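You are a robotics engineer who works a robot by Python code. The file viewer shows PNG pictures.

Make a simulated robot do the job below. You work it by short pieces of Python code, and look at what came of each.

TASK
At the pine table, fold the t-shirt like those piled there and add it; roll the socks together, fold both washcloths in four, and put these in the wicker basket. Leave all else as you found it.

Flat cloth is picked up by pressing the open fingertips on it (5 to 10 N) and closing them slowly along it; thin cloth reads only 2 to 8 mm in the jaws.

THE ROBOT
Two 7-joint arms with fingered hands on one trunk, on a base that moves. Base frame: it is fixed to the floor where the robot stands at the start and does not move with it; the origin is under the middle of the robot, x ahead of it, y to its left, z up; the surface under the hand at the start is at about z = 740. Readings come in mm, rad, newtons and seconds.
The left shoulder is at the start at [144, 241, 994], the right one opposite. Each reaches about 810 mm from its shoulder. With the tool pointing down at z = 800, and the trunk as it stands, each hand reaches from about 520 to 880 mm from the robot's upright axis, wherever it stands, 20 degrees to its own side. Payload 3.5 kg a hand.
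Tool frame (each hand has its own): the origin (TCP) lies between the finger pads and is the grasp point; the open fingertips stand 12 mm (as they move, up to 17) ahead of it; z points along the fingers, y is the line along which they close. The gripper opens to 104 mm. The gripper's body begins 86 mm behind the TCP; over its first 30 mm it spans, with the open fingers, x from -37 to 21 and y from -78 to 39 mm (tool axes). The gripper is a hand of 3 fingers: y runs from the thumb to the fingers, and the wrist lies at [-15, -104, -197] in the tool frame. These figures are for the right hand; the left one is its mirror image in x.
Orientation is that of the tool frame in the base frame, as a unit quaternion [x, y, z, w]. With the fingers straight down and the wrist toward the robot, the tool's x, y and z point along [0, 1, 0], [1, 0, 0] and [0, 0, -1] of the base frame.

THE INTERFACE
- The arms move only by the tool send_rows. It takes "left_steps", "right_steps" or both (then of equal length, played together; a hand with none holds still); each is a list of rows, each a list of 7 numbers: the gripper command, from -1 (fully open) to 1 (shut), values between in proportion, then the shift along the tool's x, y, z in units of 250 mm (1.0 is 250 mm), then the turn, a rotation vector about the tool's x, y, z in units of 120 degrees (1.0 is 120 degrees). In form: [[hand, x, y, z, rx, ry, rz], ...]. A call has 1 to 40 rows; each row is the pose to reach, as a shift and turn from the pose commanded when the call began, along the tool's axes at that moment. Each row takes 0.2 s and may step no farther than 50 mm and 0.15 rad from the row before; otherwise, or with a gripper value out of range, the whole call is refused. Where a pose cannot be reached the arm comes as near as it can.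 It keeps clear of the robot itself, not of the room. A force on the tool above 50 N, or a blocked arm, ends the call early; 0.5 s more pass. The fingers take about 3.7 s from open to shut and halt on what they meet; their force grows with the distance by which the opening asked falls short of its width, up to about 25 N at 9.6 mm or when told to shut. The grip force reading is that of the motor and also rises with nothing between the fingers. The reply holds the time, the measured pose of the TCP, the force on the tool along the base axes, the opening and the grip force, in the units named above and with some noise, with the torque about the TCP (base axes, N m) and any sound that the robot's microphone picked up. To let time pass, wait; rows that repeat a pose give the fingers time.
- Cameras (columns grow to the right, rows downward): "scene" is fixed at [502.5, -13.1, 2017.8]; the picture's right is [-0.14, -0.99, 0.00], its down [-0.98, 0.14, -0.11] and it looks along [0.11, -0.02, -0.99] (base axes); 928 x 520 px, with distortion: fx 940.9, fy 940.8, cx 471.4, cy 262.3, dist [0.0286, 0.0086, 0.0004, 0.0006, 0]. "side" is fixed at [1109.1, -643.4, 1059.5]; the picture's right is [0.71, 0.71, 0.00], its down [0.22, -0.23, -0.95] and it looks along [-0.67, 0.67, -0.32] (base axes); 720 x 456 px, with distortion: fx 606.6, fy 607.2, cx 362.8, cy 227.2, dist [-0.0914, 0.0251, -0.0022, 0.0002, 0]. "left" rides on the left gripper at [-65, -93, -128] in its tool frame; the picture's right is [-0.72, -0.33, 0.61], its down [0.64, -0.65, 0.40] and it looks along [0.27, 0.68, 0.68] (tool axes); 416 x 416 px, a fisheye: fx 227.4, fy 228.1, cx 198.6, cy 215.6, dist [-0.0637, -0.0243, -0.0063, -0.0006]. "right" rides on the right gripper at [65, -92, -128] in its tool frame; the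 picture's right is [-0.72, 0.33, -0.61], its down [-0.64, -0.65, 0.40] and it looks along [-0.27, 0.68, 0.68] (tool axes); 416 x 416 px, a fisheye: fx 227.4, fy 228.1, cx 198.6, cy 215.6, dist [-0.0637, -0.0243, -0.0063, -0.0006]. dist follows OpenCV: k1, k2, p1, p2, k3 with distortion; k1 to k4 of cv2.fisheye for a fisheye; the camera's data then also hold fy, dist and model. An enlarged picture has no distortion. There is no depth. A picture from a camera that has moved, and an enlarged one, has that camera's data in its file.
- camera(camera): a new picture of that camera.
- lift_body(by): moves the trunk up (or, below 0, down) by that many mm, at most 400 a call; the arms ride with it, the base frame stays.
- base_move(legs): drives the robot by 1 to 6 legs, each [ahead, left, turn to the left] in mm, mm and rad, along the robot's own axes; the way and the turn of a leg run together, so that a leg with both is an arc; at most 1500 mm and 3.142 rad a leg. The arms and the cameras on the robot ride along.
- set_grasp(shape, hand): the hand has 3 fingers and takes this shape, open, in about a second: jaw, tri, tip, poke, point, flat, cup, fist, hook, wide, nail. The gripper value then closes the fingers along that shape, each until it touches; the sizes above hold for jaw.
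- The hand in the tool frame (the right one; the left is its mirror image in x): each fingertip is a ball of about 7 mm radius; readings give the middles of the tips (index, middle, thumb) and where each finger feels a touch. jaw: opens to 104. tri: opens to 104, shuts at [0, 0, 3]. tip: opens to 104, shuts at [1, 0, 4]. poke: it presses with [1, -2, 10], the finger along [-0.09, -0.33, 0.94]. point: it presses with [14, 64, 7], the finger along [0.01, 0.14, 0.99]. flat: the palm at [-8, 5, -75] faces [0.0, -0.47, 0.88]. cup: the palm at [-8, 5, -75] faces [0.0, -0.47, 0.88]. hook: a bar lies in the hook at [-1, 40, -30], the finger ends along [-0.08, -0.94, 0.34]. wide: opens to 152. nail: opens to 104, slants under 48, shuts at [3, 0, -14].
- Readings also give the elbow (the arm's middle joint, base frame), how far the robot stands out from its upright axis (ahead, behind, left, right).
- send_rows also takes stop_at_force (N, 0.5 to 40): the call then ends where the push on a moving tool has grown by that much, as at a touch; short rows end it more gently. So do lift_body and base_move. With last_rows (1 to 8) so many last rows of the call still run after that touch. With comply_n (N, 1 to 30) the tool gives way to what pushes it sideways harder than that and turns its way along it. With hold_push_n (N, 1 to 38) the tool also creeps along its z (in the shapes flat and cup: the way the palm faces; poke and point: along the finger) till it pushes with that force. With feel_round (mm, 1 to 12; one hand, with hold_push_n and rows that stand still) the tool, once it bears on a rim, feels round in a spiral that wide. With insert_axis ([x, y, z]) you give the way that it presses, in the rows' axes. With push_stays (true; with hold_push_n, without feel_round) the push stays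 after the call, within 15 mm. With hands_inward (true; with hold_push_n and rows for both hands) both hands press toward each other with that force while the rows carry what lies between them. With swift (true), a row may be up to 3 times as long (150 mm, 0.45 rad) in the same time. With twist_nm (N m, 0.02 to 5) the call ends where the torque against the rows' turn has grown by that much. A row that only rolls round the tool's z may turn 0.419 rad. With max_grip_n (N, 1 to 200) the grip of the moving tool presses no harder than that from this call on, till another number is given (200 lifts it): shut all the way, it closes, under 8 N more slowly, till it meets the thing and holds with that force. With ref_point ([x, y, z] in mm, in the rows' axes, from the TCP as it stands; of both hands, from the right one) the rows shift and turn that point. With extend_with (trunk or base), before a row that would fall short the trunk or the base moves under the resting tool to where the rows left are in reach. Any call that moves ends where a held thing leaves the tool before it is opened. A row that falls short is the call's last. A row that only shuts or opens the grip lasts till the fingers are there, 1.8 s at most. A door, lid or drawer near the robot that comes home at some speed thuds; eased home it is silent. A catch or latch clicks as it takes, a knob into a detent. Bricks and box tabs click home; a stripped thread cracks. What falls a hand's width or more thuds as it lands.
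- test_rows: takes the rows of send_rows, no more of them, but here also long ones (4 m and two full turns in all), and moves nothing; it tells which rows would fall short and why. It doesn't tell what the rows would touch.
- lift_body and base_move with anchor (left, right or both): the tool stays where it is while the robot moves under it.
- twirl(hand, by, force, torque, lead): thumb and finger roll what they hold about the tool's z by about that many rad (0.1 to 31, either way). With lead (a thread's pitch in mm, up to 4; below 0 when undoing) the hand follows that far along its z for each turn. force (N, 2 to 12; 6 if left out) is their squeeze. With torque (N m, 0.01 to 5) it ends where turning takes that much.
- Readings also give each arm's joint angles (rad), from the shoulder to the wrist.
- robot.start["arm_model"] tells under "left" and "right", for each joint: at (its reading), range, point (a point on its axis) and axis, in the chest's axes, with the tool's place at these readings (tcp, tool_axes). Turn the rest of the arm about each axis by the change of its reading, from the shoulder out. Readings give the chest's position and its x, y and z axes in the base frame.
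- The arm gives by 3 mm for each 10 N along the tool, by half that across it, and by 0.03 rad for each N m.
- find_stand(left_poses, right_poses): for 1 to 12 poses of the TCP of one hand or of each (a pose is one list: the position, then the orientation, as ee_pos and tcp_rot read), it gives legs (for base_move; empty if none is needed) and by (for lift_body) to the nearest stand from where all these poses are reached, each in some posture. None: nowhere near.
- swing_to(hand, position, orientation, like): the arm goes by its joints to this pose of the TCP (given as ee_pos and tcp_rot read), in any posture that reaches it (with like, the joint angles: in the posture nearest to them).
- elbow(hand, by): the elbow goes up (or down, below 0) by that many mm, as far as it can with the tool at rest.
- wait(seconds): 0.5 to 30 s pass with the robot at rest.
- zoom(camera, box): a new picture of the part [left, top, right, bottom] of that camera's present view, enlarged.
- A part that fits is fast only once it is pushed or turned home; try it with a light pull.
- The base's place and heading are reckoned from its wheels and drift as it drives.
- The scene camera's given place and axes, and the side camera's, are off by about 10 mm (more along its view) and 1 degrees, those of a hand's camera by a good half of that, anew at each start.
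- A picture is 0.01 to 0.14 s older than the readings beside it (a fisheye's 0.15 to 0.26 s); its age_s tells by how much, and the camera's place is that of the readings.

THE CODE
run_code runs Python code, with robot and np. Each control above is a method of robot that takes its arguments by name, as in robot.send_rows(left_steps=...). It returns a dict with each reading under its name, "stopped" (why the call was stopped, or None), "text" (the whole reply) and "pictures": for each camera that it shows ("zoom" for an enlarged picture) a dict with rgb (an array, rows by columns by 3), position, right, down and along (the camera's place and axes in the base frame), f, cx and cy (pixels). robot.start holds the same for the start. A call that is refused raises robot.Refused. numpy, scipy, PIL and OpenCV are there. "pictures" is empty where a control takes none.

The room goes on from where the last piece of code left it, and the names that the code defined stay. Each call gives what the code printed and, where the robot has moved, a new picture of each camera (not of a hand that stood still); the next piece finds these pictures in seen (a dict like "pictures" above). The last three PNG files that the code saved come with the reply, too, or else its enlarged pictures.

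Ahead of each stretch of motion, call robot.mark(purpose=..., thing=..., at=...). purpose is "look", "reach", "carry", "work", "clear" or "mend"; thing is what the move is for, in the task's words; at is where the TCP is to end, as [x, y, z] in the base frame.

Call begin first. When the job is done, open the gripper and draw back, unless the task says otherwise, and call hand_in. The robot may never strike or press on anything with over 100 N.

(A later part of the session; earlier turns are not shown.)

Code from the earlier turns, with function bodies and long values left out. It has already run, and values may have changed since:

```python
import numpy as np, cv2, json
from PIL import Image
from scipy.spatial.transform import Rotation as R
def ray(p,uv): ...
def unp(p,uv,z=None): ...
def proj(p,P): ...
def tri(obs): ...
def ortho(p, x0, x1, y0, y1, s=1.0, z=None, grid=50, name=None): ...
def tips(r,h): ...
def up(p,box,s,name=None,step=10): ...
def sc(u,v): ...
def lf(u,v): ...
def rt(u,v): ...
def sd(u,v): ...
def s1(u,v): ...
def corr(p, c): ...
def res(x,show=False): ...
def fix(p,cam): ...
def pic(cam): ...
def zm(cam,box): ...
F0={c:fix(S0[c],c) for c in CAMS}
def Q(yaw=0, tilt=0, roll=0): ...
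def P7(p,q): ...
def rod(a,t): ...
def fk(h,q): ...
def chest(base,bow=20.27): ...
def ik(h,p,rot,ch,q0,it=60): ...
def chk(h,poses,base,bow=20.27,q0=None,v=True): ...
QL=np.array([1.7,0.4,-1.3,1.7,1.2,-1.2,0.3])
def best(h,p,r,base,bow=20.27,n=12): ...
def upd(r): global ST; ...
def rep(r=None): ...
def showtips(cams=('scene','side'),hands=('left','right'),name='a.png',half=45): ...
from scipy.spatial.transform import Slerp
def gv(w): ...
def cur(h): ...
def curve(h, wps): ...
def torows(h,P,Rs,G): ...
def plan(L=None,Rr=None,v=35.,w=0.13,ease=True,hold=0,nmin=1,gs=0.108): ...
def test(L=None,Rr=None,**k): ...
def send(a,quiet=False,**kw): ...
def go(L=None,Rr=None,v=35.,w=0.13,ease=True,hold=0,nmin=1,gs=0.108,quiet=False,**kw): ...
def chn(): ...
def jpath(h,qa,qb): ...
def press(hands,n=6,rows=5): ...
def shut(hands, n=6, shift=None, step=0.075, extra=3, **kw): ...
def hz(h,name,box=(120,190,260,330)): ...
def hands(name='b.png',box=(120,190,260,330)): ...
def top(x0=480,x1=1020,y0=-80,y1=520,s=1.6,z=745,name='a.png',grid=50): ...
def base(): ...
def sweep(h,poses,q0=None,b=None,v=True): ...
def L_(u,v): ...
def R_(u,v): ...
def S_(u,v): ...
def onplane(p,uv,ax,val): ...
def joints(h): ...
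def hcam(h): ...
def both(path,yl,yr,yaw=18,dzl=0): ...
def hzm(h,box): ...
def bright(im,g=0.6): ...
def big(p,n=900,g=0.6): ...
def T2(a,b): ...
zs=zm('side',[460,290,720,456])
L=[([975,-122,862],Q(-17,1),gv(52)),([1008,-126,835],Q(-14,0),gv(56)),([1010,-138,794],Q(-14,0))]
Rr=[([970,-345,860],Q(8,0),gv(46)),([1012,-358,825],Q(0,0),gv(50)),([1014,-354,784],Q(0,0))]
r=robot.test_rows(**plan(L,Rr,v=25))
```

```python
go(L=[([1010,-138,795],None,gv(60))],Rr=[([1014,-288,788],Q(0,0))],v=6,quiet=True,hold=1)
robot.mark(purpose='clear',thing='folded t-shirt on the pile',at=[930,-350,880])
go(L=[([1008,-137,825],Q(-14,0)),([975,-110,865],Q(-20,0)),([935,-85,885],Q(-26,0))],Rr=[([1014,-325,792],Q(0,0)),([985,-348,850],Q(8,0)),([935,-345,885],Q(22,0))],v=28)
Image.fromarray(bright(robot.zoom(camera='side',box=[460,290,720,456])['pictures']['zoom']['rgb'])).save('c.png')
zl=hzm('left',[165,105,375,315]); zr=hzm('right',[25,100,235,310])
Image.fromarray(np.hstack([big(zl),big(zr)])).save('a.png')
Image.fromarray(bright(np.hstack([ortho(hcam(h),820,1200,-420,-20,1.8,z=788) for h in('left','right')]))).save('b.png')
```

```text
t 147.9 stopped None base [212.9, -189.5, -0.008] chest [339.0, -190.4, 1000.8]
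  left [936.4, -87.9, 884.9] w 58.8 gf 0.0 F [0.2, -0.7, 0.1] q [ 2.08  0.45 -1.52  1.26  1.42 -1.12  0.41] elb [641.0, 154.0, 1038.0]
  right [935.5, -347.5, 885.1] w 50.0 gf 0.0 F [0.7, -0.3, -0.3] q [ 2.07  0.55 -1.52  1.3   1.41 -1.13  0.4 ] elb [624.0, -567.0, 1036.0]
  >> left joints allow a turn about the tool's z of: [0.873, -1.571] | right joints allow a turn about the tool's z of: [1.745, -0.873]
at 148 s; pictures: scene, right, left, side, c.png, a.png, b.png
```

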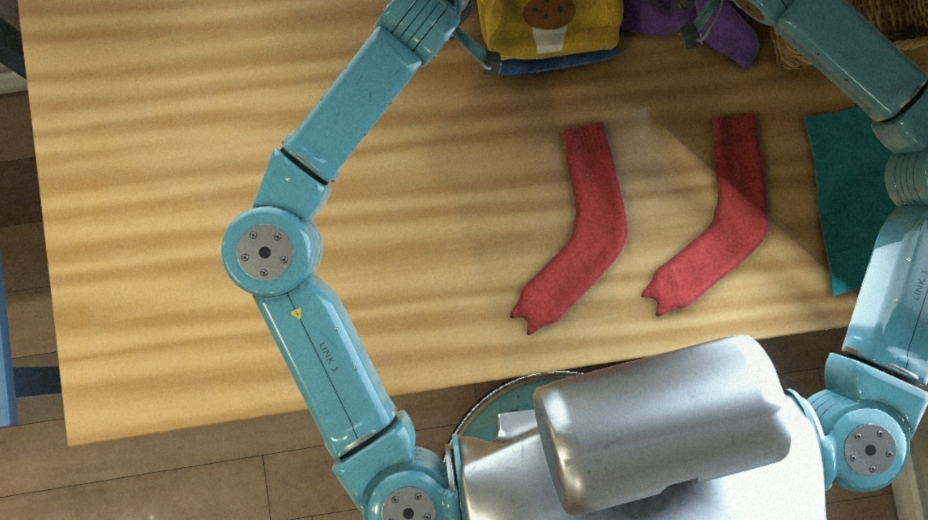

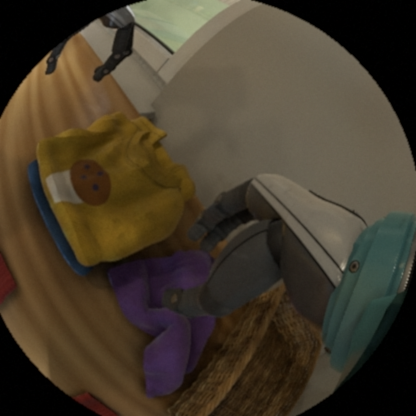

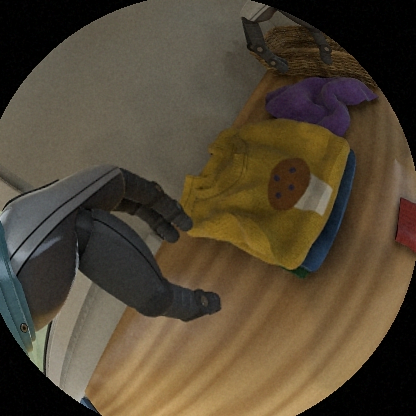

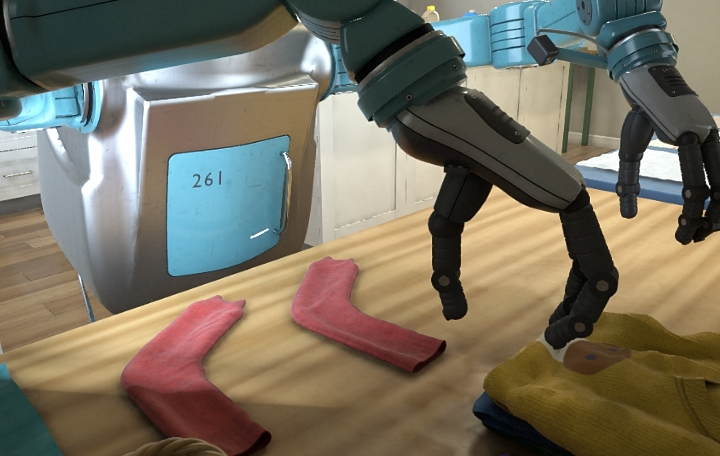

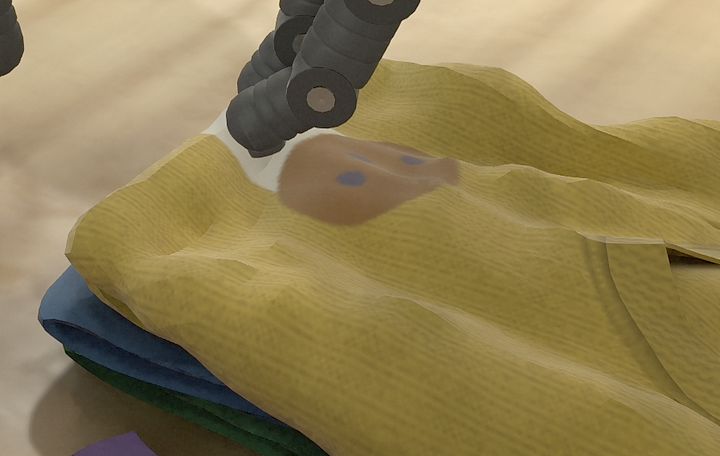

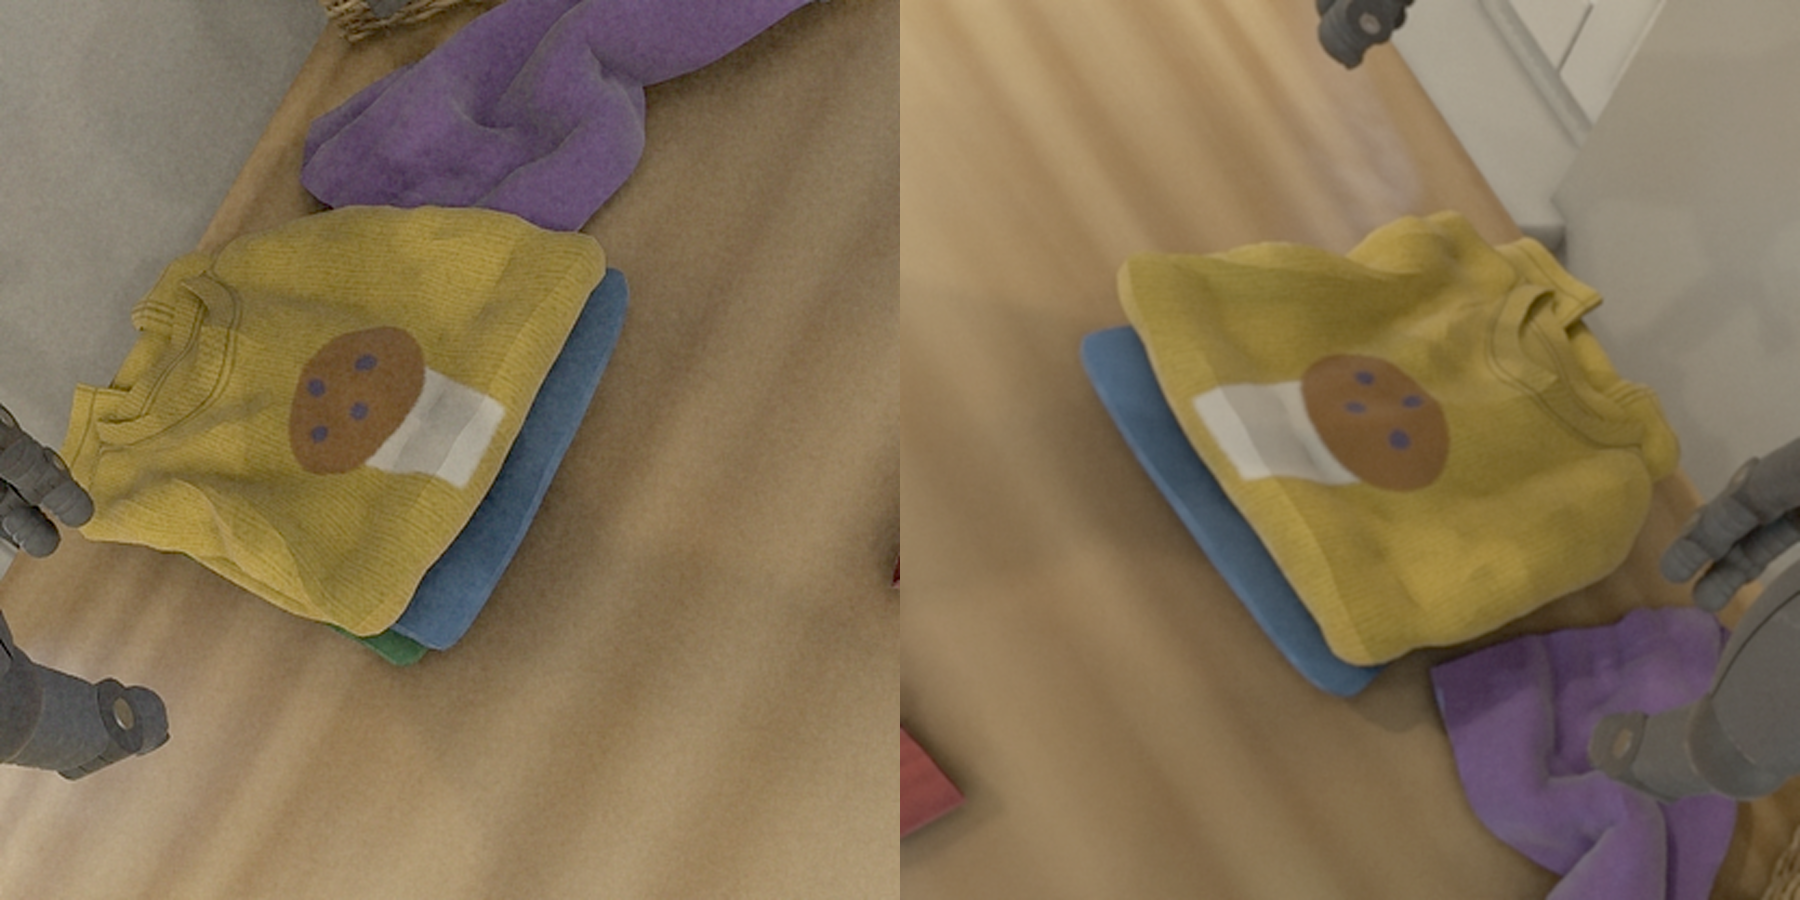

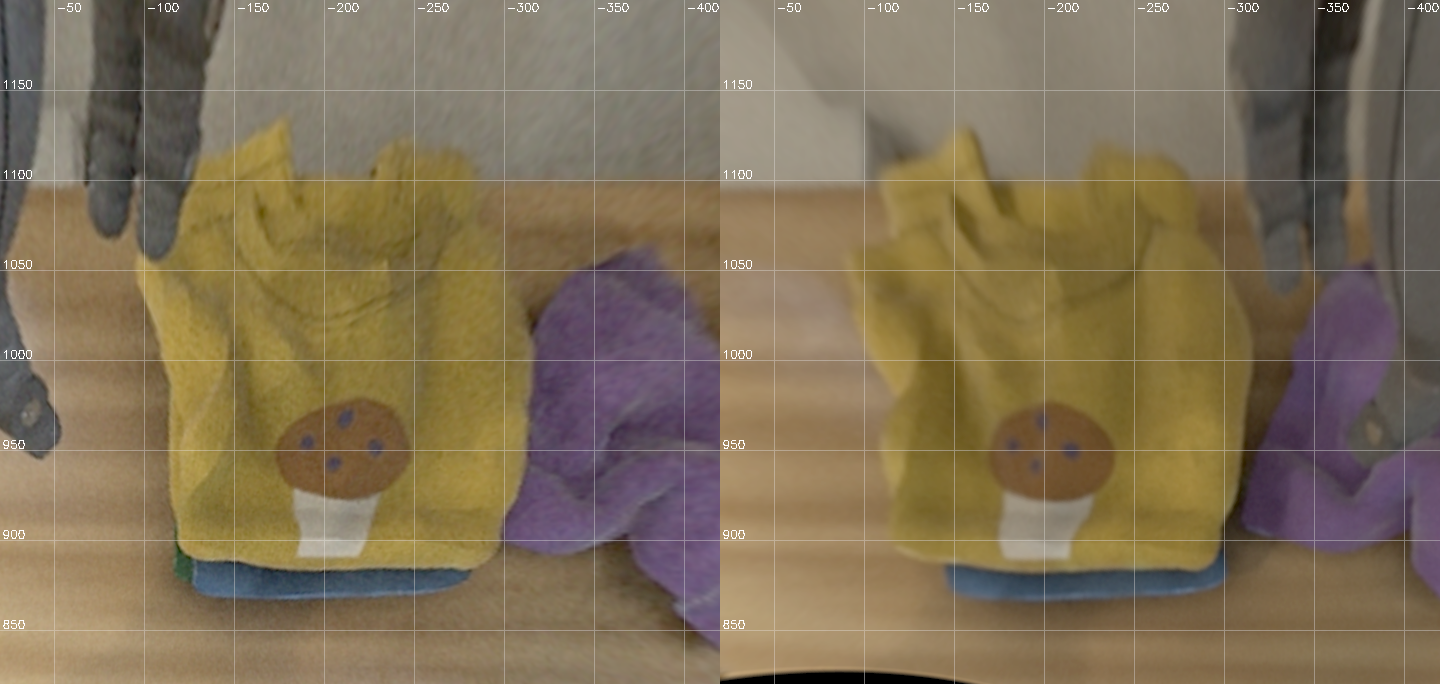

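```python
ortho(F0['scene'],480,860,-520,-60,2.6,z=746,name='a.png',grid=20)
for b in ([40,-200,0],[70,-200,0],[60,-120,0]):
    print(b)
    sweep('left',[([558,-326,755],Q(-59),'pick'),([559,-143,762],Q(-52),'put'),([545,-125,757],Q(-52,30),'t30'),([575,-160,775],Q(-52,-20),'t-20'),([585,-170,775],Q(-52,-55),'t-55'),([630,-235,775],Q(-45,-50),'t-50'),([660,-240,775],Q(0,40),'leg 40'),([760,-240,775],Q(0,-35),'leg -35')],q0=QL,b=b)
    sweep('right',[([753,-445,755],Q(0),'pick'),([767,-239,762],Q(5),'put'),([660,-240,775],Q(0,40),'leg 40'),([760,-240,775],Q(0,-35),'leg -35')],q0=QL,b=b)
```

```text
[40, -200, 0]
  left [ 558 -326  755] ['pick'] err 0 margin 0.52 j2 elbow [479.  47. 927.] q [ 1.69  0.12 -1.45  1.68  1.02 -1.12  0.56]
  left [ 559 -143  762] ['put'] err 0 margin 0.41 j4 elbow [423. 214. 930.] q [ 1.64  0.7  -1.37  2.11  1.09 -1.12  0.51]
  left [ 545 -125  757] ['t30'] err 0 margin 0.18 j4 elbow [320. 286. 880.] q [ 1.17  1.03 -1.21  2.33  0.51 -0.53  0.65]
  left [ 575 -160  775] ['t-20'] err 0 margin 0.67 j6 elbow [471. 136. 987.] q [ 1.9   0.41 -1.53  1.74  1.43 -1.34  0.42]
  left [ 585 -170  775] ['t-55'] err 0 margin 0.24 j6 elbow [ 478.  -30. 1002.] q [ 1.97 -0.14 -1.77  0.84  1.76 -1.76  0.06]
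  left [ 630 -235  775] ['t-50'] err 82 margin 0.00 j2 elbow [ 450. -104.  990.] q [ 1.92 -0.4  -1.65  0.14  1.62 -1.76 -0.15]
  left [ 660 -240  775] ['leg 40'] err 234 margin 0.00 j2 elbow [ 408.  -92. 1148.] q [ 2.62 -0.4  -2.57  1.84  0.82 -1.18 -3.  ]
  left [ 760 -240  775] ['leg -35'] err 101 margin 0.17 j2 elbow [ 471.  -49. 1030.] q [ 2.11 -0.23 -2.28  0.52 -0.77  1.29 -2.53]
  right [ 753 -445  755] ['pick'] err 0 margin 0.83 j6 elbow [ 420. -620.  934.] q [ 1.64  0.73 -1.27  1.48  0.91 -1.18  0.78]
  right [ 767 -239  762] ['put'] err 0 margin 0.61 j2 elbow [ 481. -474.  945.] q [ 1.74  0.2  -1.38  1.18  0.84 -1.24  0.94]
  right [ 660 -240  775] ['leg 40'] err 0 margin 0.46 j6 elbow [ 408. -527.  810.] q [ 1.21  0.38 -1.31  2.04 -0.38 -1.55  1.32]
  right [ 760 -240  775] ['leg -35'] err 68 margin 0.28 j2 elbow [ 480. -381.  973.] q [ 1.8  -0.12 -1.    0.45  0.91 -1.65  0.49]
[70, -200, 0]
  left [ 558 -326  755] ['pick'] err 0 margin 0.53 j2 elbow [509.  50. 928.] q [ 1.7   0.13 -1.48  1.79  0.97 -1.16  0.67]
  left [ 559 -143  762] ['put'] err 0 margin 0.29 j4 elbow [449. 221. 932.] q [ 1.65  0.73 -1.4   2.22  1.04 -1.14  0.62]
  left [ 545 -125  757] ['t30'] err 0 margin 0.08 j4 elbow [338. 294. 883.] q [ 1.14  1.08 -1.24  2.43  0.37 -0.56  0.77]
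  left [ 575 -160  775] ['t-20'] err 0 margin 0.65 j4 elbow [498. 144. 990.] q [ 1.91  0.44 -1.54  1.87  1.41 -1.34  0.53]
  left [ 585 -170  775] ['t-55'] err 0 margin 0.29 j6 elbow [ 512.   -6. 1013.] q [ 2.01 -0.06 -1.8   1.08  1.82 -1.72  0.2 ]
  left [ 630 -235  775] ['t-50'] err 58 margin 0.00 j2 elbow [ 480. -104.  987.] q [ 1.9  -0.4  -1.57  0.24  1.54 -1.78 -0.07]
  left [ 660 -240  775] ['leg 40'] err 0 margin 0.26 j6 elbow [472.  53. 836.] q [ 1.37  0.14 -1.53  1.91 -0.33 -1.75  1.47]
  left [ 760 -240  775] ['leg -35'] err 73 margin 0.14 j2 elbow [498. -62. 977.] q [ 1.81 -0.26 -1.01  0.38  0.9  -1.64  0.6 ]
  right [ 753 -445  755] ['pick'] err 0 margin 0.80 j6 elbow [ 434. -639.  935.] q [ 1.63  0.81 -1.28  1.64  0.89 -1.21  0.87]
  right [ 767 -239  762] ['put'] err 0 margin 0.68 j2 elbow [ 508. -495.  945.] q [ 1.75  0.27 -1.42  1.37  0.83 -1.29  1.05]
  right [ 660 -240  775] ['leg 40'] err 0 margin 0.38 j4 elbow [ 423. -525.  792.] q [ 1.13  0.37 -1.29  2.13 -0.45 -1.61  1.27]
  right [ 760 -240  775] ['leg -35'] err 30 margin 0.00 j4 elbow [ 495. -329. 1008.] q [ 1.92 -0.3  -0.95  0.03  0.91 -1.54  0.33]
[60, -120, 0]
  left [ 558 -326  755] ['pick'] err 0 margin 0.26 j2 elbow [493.  50. 938.] q [ 1.73 -0.14 -1.5   1.46  1.   -1.1   0.63]
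  left [ 559 -143  762] ['put'] err 0 margin 0.46 j4 elbow [481. 226. 936.] q [ 1.71  0.45 -1.46  2.05  0.98 -1.17  0.74]
  left [ 545 -125  757] ['t30'] err 0 margin 0.17 j4 elbow [393. 308. 850.] q [ 1.25  0.76 -1.34  2.34  0.25 -0.79  0.87]
  left [ 575 -160  775] ['t-20'] err 0 margin 0.58 j2 elbow [505. 146. 992.] q [ 1.92  0.18 -1.56  1.63  1.41 -1.33  0.56]
  left [ 585 -170  775] ['t-55'] err 65 margin 0.00 j2 elbow [470. -24. 984.] q [ 1.89 -0.4  -1.63  0.39  1.59 -1.84 -0.04]
  left [ 630 -235  775] ['t-50'] err 174 margin 0.09 j2 elbow [482.   1. 991.] q [ 1.91 -0.31 -1.56  0.39  1.56 -1.77  0.12]
  left [ 660 -240  775] ['leg 40'] err 0 margin 0.28 j2 elbow [462.  55. 850.] q [ 1.42 -0.12 -1.56  1.59 -0.28 -1.71  1.52]
  left [ 760 -240  775] ['leg -35'] err 192 margin 0.00 j2 elbow [ 472.  -19. 1004.] q [ 1.9  -0.4  -0.94  0.03  0.79 -1.51  0.59]
  right [ 753 -445  755] ['pick'] err 0 margin 0.89 j6 elbow [ 399. -585.  936.] q [ 1.58  0.92 -1.21  1.53  1.   -1.11  0.64]
  right [ 767 -239  762] ['put'] err 0 margin 0.75 j6 elbow [ 479. -472.  938.] q [ 1.7   0.47 -1.34  1.45  0.86 -1.25  0.92]
  right [ 660 -240  775] ['leg 40'] err 0 margin 0.26 j4 elbow [ 388. -524.  818.] q [ 1.13  0.66 -1.25  2.25 -0.35 -1.47  1.34]
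  right [ 760 -240  775] ['leg -35'] err 14 margin 0.07 j4 elbow [ 499. -294. 1000.] q [ 1.91 -0.13 -1.19  0.11  1.18 -1.56  0.23]
at 148 s; pictures: a.png
```

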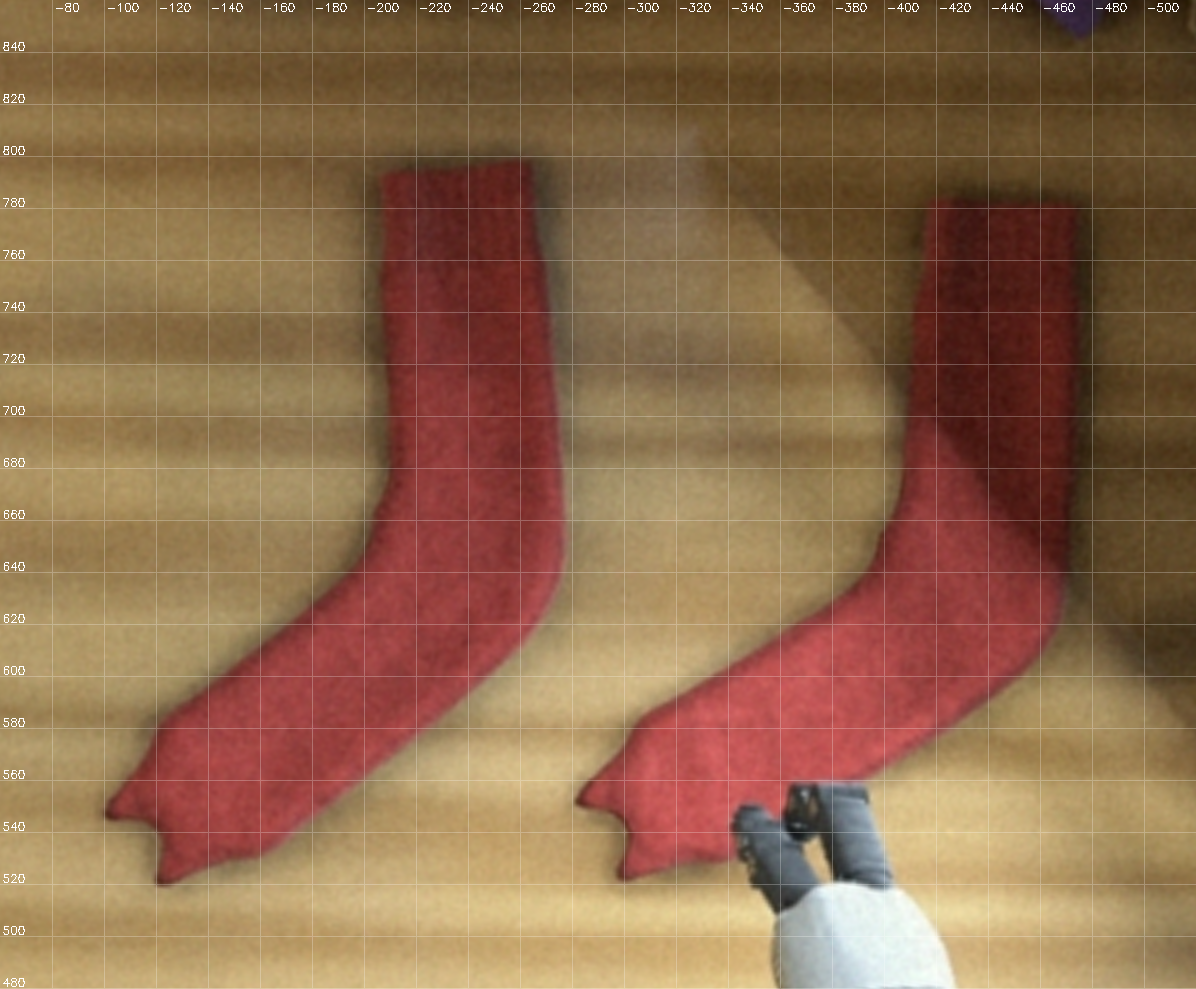

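```python
robot.mark(purpose='reach',thing='socks',at=[750,-444,765])
r=upd(robot.base_move(legs=[[-143,-12,0.008]]));rep(r)
L=[([680,-220,865],Q(-45,0),gv(45)),([570,-325,810],Q(-59,1),gv(30)),([562,-335,765],Q(-60,1),gv(30))]
Rr=[([775,-400,862],Q(10,0),gv(42)),([752,-441,810],Q(-3,1),gv(30)),([750,-443,765],Q(-4,1),gv(30))]
r=robot.test_rows(**plan(L,Rr)); print(r['text'])
if 'every row' in r['text']: go(L,Rr)
showtips(half=45)
```

```text
t 149.4 stopped None base [76.9, -200.9, -0.003] chest [198.2, -201.0, 1000.8]
  left [795.0, -94.5, 885.4] w 58.8 gf 0.0 F [0.1, -0.4, 0.3] q [ 2.08  0.45 -1.52  1.26  1.42 -1.12  0.41] elb [498.0, 145.0, 1038.0]
  right [795.8, -354.0, 885.4] w 50.0 gf 0.1 F [-0.4, -0.1, -0.5] q [ 2.07  0.55 -1.52  1.3   1.42 -1.13  0.4 ] elb [486.0, -575.0, 1036.0]
every row is in reach
left fingertips at the last pose, as now bent (base frame): [[577.0, -374.0, 762.0], [592.0, -366.0, 762.0], [545.0, -307.0, 761.0]]
right fingertips at the last pose, as now bent (base frame): [[784.0, -443.0, 761.0], [782.0, -460.0, 761.0], [718.0, -445.0, 761.0]]
t 153.1 stopped None base [72.9, -203.0, -0.003] chest [198.0, -201.1, 1000.8]
  left [563.6, -338.9, 764.7] w 29.0 gf 0.1 F [-0.2, -0.3, 1.0] q [ 1.9   0.1  -1.65  1.76  1.08 -0.98  0.78] elb [520.0, 41.0, 983.0]
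  right [751.5, -446.7, 764.4] w 30.2 gf 0.0 F [-0.5, 0.0, -0.1] q [ 1.91  0.83 -1.66  1.69  0.97 -1.11  1.09] elb [440.0, -646.0, 988.0]
  >> left joints allow a turn about the tool's z of: [1.745, -1.571] | right joints allow a turn about the tool's z of: [1.92, -1.745]
scene left mm/px 0.302
scene right mm/px 0.308
side left mm/px 0.217
side right mm/px 0.158
at 153 s; pictures: scene, right, left, side, a.png
```

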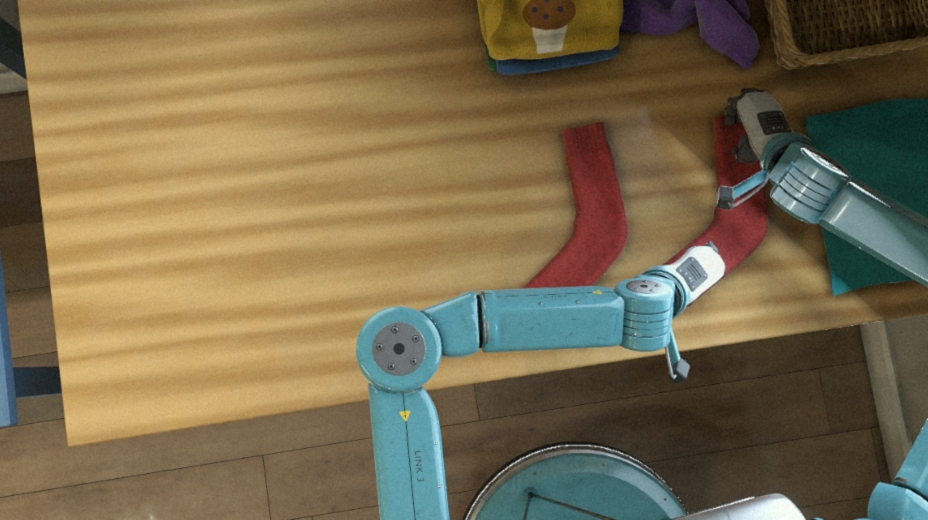

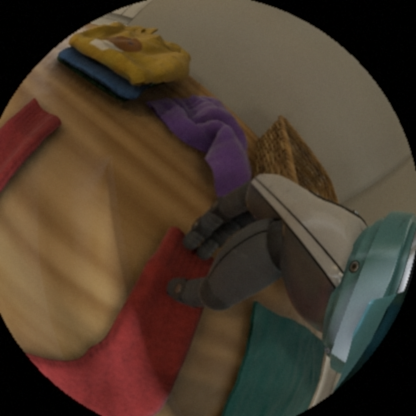

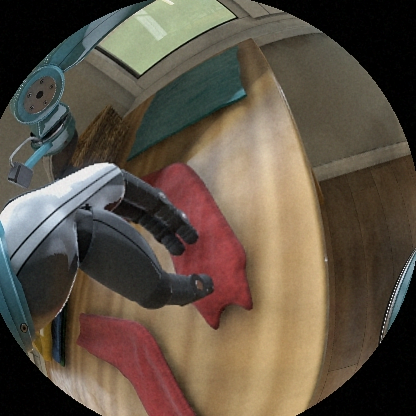

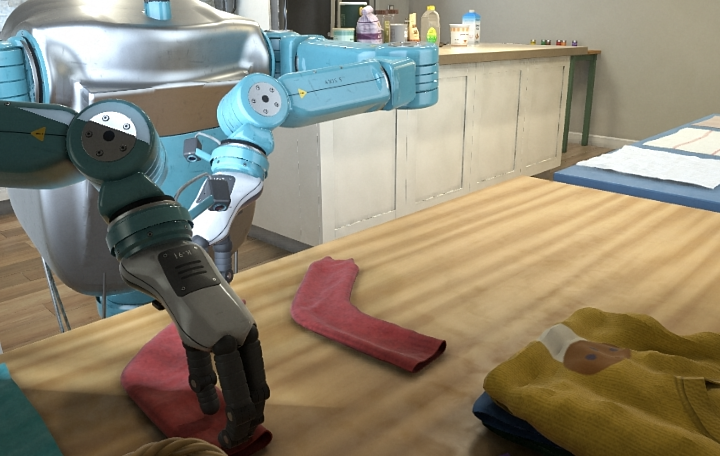

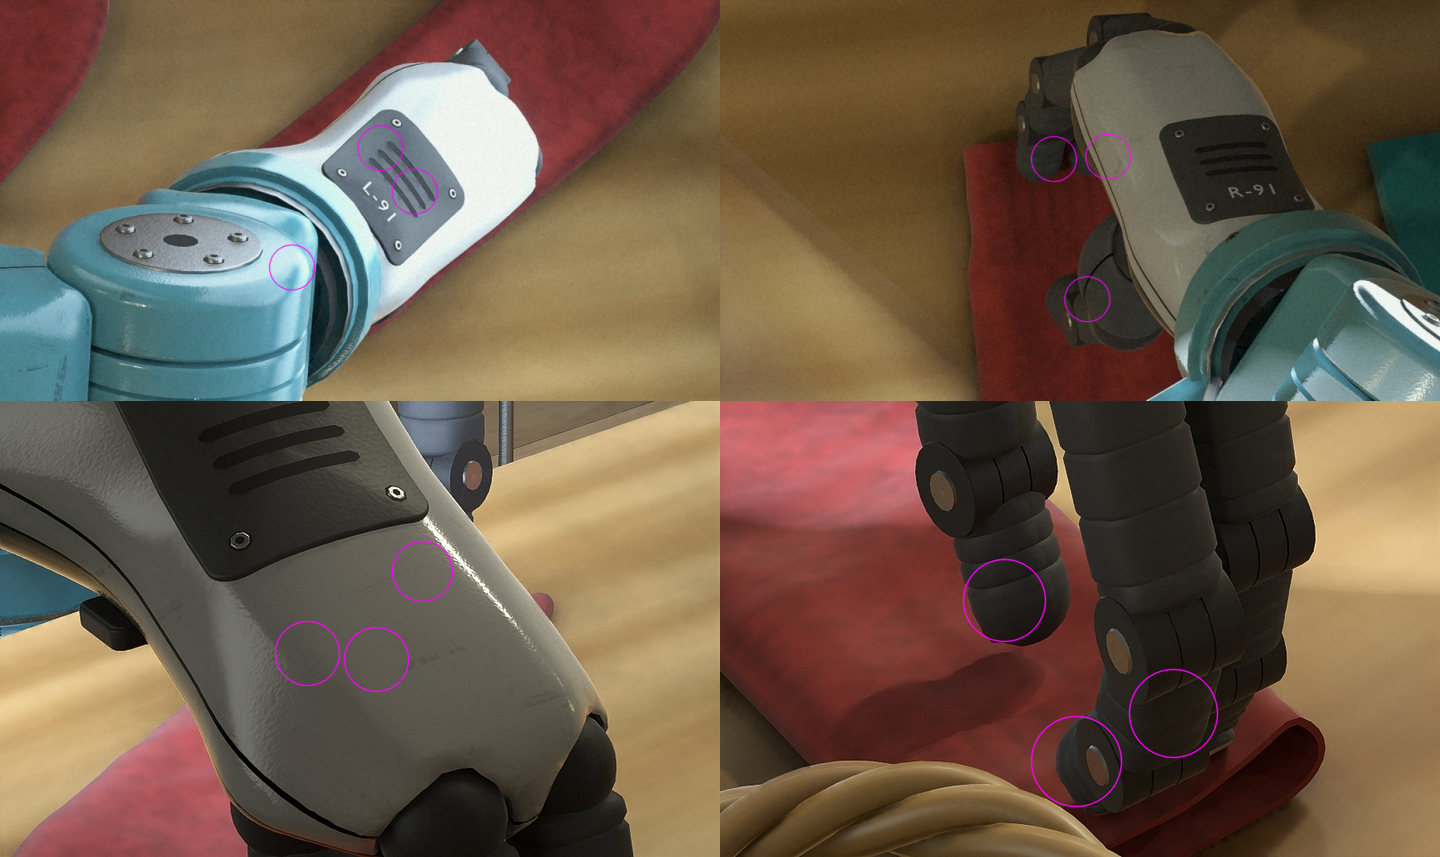

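```python
OFF=np.array([-1,7.,0.])
go(L=[([562,-335,760],Q(-60,1))],Rr=[([750,-443,760],Q(-4,1))],quiet=True)
press(['left','right'],n=6,rows=4)
shut(['left','right'],n=6,shift={'left':15,'right':-15},extra=4)
pL,rL=cur('left');pR,rR=cur('right')
def xf(p,z): 
    v=R.from_euler('z',6.8,degrees=True).apply([p[0]-783,p[1]+446,0]); return np.array([797+v[0],-236+v[1],z])
tL,tR=xf(pL,772),xf(pR,772); print(tL,tR)
def arc(p,t,r0,r1,h):
    return [(p+(t-p)*s+np.array([0,0,h*k]),Slerp([0,1],R.concatenate([r0,r1]))(s)) for s,k in((.06,.65),(.5,1),(.94,.7),(1,.3))]
robot.mark(purpose='carry',thing='sock',at=list(tR))
go(arc(pL,tL,Q(-60,1),Q(-53,1),65),arc(pR,tR,Q(-4,1),Q(3,1),65),v=26)
top(480,860,-400,-40,2.6,z=750);hands(box=(60,120,330,390))
Image.fromarray(robot.zoom(camera='side',box=[240,200,500,400])['pictures']['zoom']['rgb']).save('c.png')
```

```text
t 155.1 stopped None base [72.9, -203.0, -0.003] chest [197.2, -200.9, 1001.0]
  left [562.6, -342.6, 753.5] w 29.2 gf 0.1 F [0.2, -0.2, 1.8] q [ 1.87  0.09 -1.66  1.74  1.06 -0.96  0.77] elb [519.0, 37.0, 975.0]
  right [751.4, -449.5, 754.2] w 30.4 gf 0.1 F [-1.6, -1.0, 6.9] q [ 1.88  0.83 -1.66  1.68  0.94 -1.09  1.11] elb [439.0, -646.0, 982.0]
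  >> left joints allow a turn about the tool's z of: [1.745, -1.571] | right joints allow a turn about the tool's z of: [1.92, -1.745]
t 157.9 stopped None base [72.9, -203.1, -0.003] chest [197.1, -201.0, 1001.0]
  left [570.0, -356.1, 751.6] w 5.0 gf 25.3 F [-0.9, -1.1, 6.4] q [ 1.86  0.04 -1.66  1.67  1.07 -0.95  0.74] elb [519.0, 24.0, 972.0]
  right [736.9, -449.2, 753.3] w 2.5 gf 25.0 F [0.9, -1.2, 6.2] q [ 1.88  0.87 -1.66  1.76  0.91 -1.11  1.15] elb [432.0, -653.9, 981.0]
  >> left joints allow a turn about the tool's z of: [1.571, -1.396] | right joints allow a turn about the tool's z of: [2.094, -1.92]
[ 573.032 -165.12   772.   ] [ 749.781 -237.804  772.   ]
t 161.1 stopped None base [72.9, -203.0, -0.003] chest [197.9, -201.1, 1001.1]
  left [573.7, -171.5, 789.6] w 0.0 gf 25.0 F [2.9, -1.0, -0.1] q [ 1.92  0.65 -1.6   2.15  1.14 -1.02  0.71] elb [475.0, 198.0, 993.0]
  right [750.6, -244.2, 787.1] w 0.0 gf 25.3 F [-1.5, 1.9, 1.3] q [ 1.94  0.32 -1.62  1.5   0.97 -1.26  1.23] elb [511.0, -510.0, 996.0]
  >> left joints allow a turn about the tool's z of: [1.745, -2.094] | right joints allow a turn about the tool's z of: [1.396, -1.745]
at 162 s; pictures: scene, right, left, side, a.png, b.png, c.png
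```

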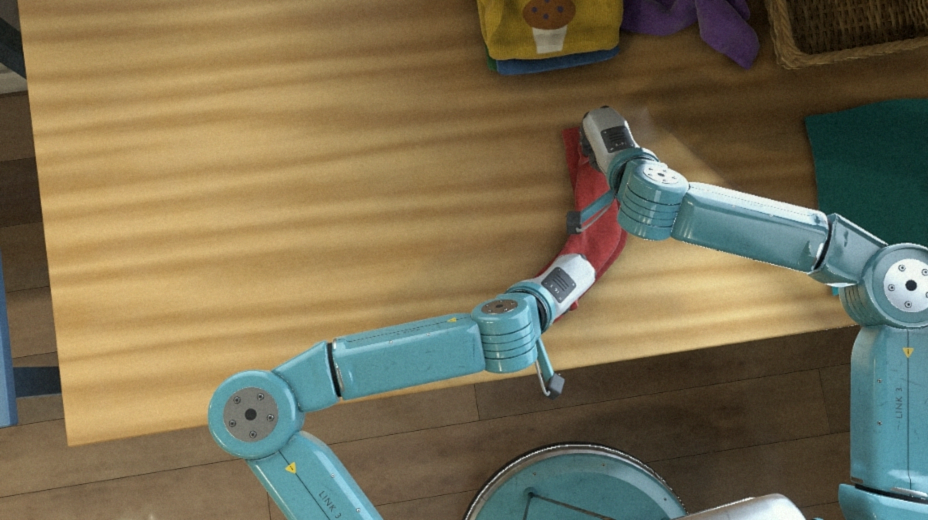

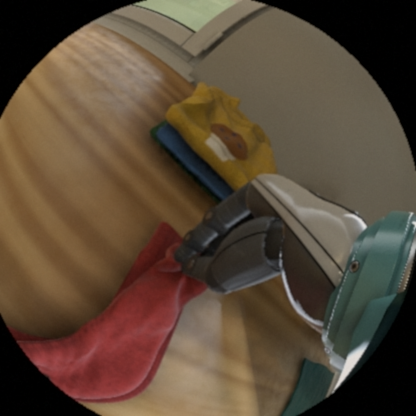

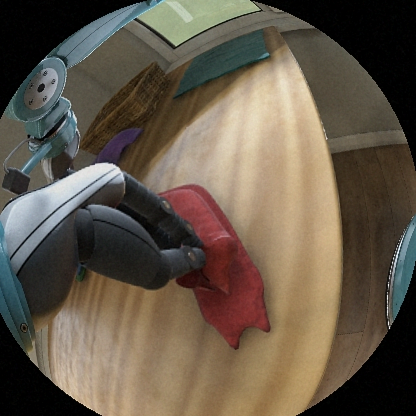

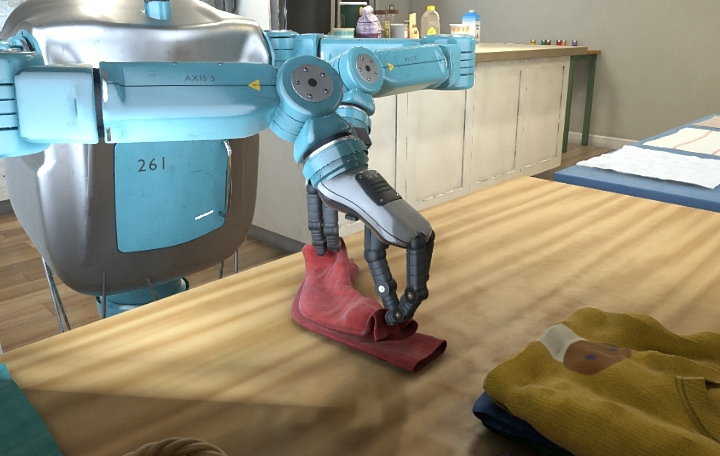

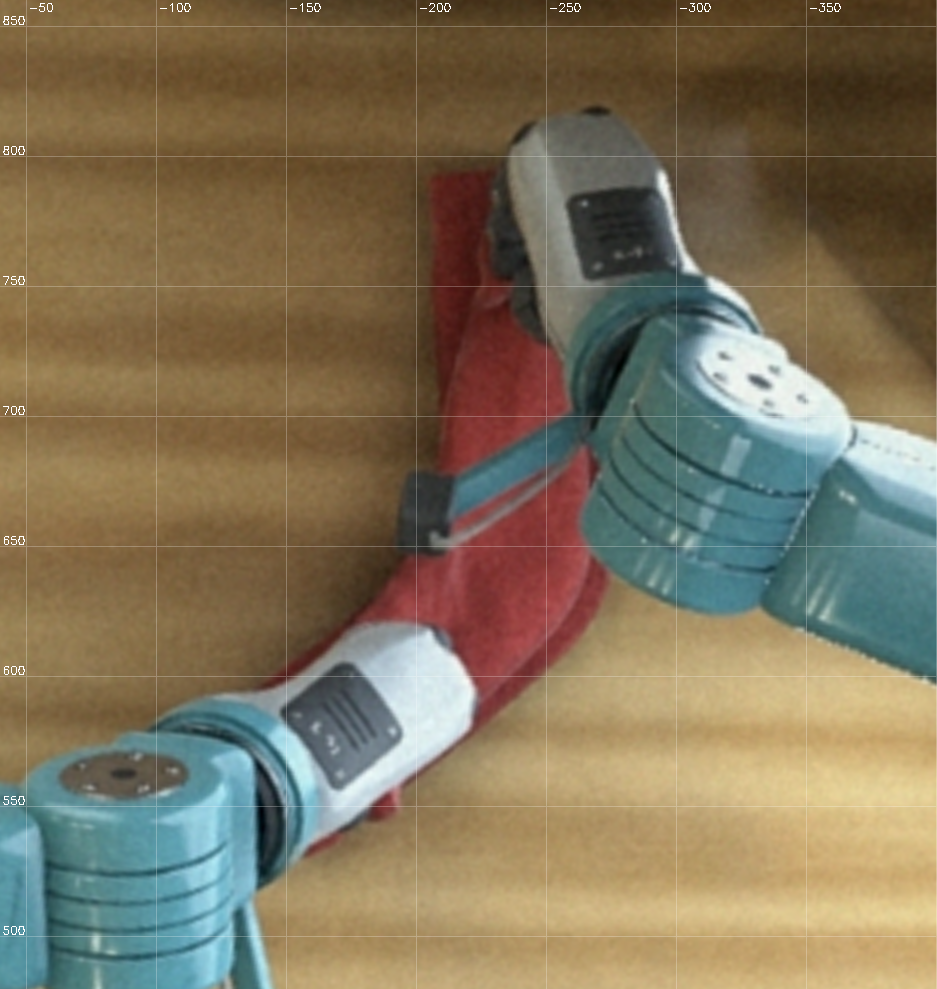

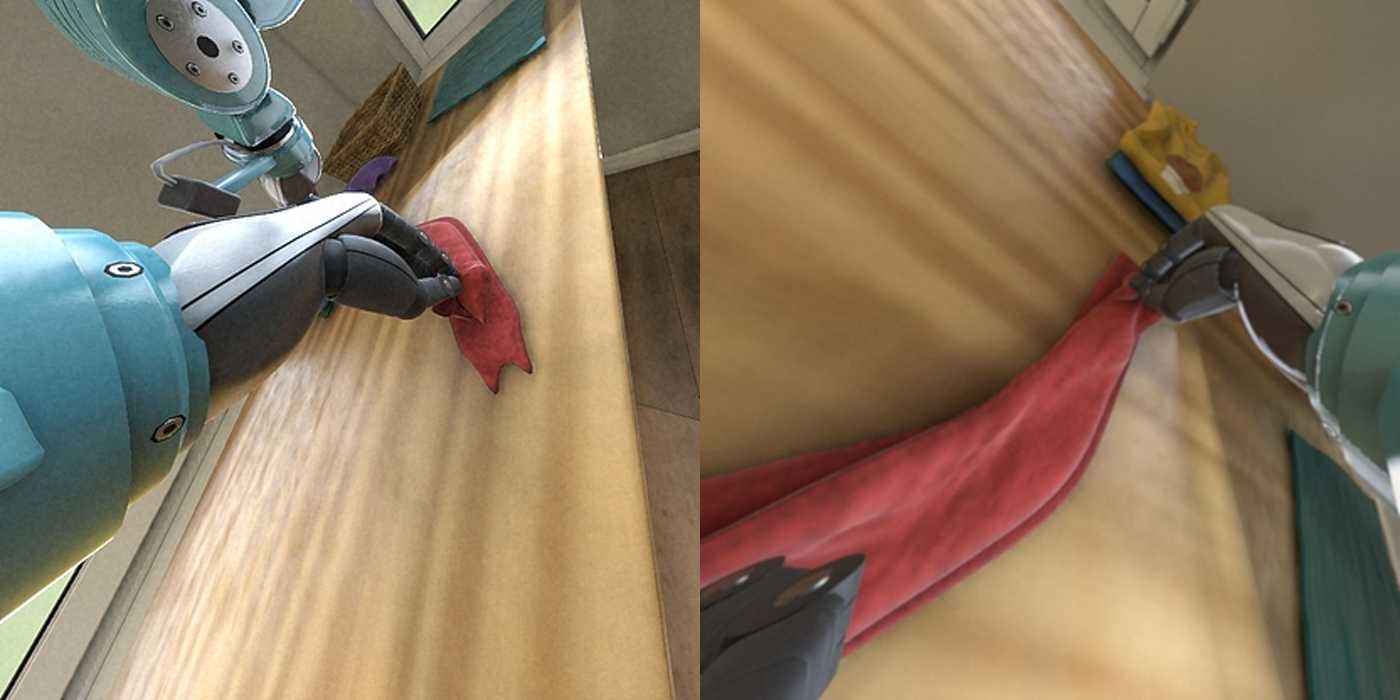

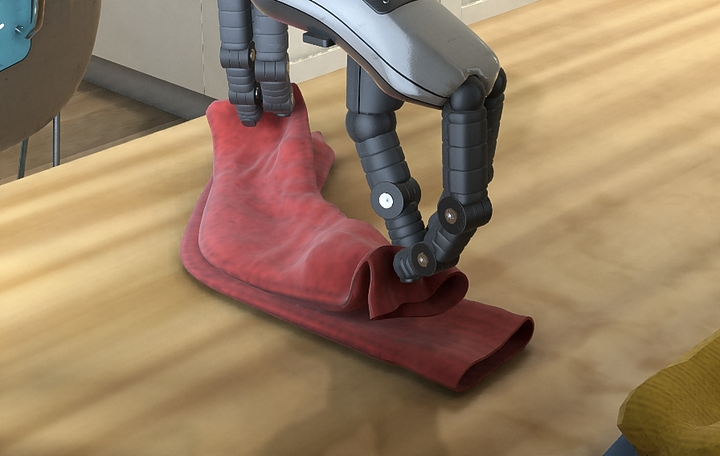

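```python
dL=np.array([np.cos(np.radians(-53)),np.sin(np.radians(-53)),0]); dR=np.array([1,0.05,0])
a=np.array([571,-164,763.]); b=np.array([751,-236,763.])
go(L=[(a,Q(-53,1))],Rr=[(b,Q(3,1))],v=14,quiet=True)
robot.mark(purpose='clear',thing='sock',at=[790,-270,820])
go(L=[(a-16*dL,None,gv(32))],Rr=[(b+16*dR,None,gv(32))],hold=1,quiet=True)
go(L=[(a-24*dL+[0,0,15],None),(a-30*dL+[0,0,45],Q(-53,4))],Rr=[(b+24*dR+[0,0,18],None),([770,-300,830],Q(15,1))],v=26)
top(480,860,-400,-40,2.6,z=750);hands(box=(60,120,330,390))
Image.fromarray(robot.zoom(camera='side',box=[240,200,500,400])['pictures']['zoom']['rgb']).save('c.png')
```

```text
t 167.1 stopped None base [72.9, -203.0, -0.003] chest [198.0, -201.2, 1000.6]
  left [553.7, -146.9, 808.5] w 30.9 gf 0.0 F [-0.1, -0.1, 0.0] q [ 1.94  0.78 -1.57  2.3   1.14 -1.    0.73] elb [451.0, 232.0, 998.0]
  right [771.4, -307.3, 830.9] w 31.7 gf 0.0 F [-0.1, 0.6, -0.3] q [ 1.99  0.51 -1.56  1.49  1.16 -1.13  0.81] elb [493.0, -565.0, 1011.0]
  >> left joints allow a turn about the tool's z of: [3.665, -2.094] | right joints allow a turn about the tool's z of: [1.745, -1.396]
at 167 s; pictures: scene, right, left, side, a.png, b.png, c.png
```

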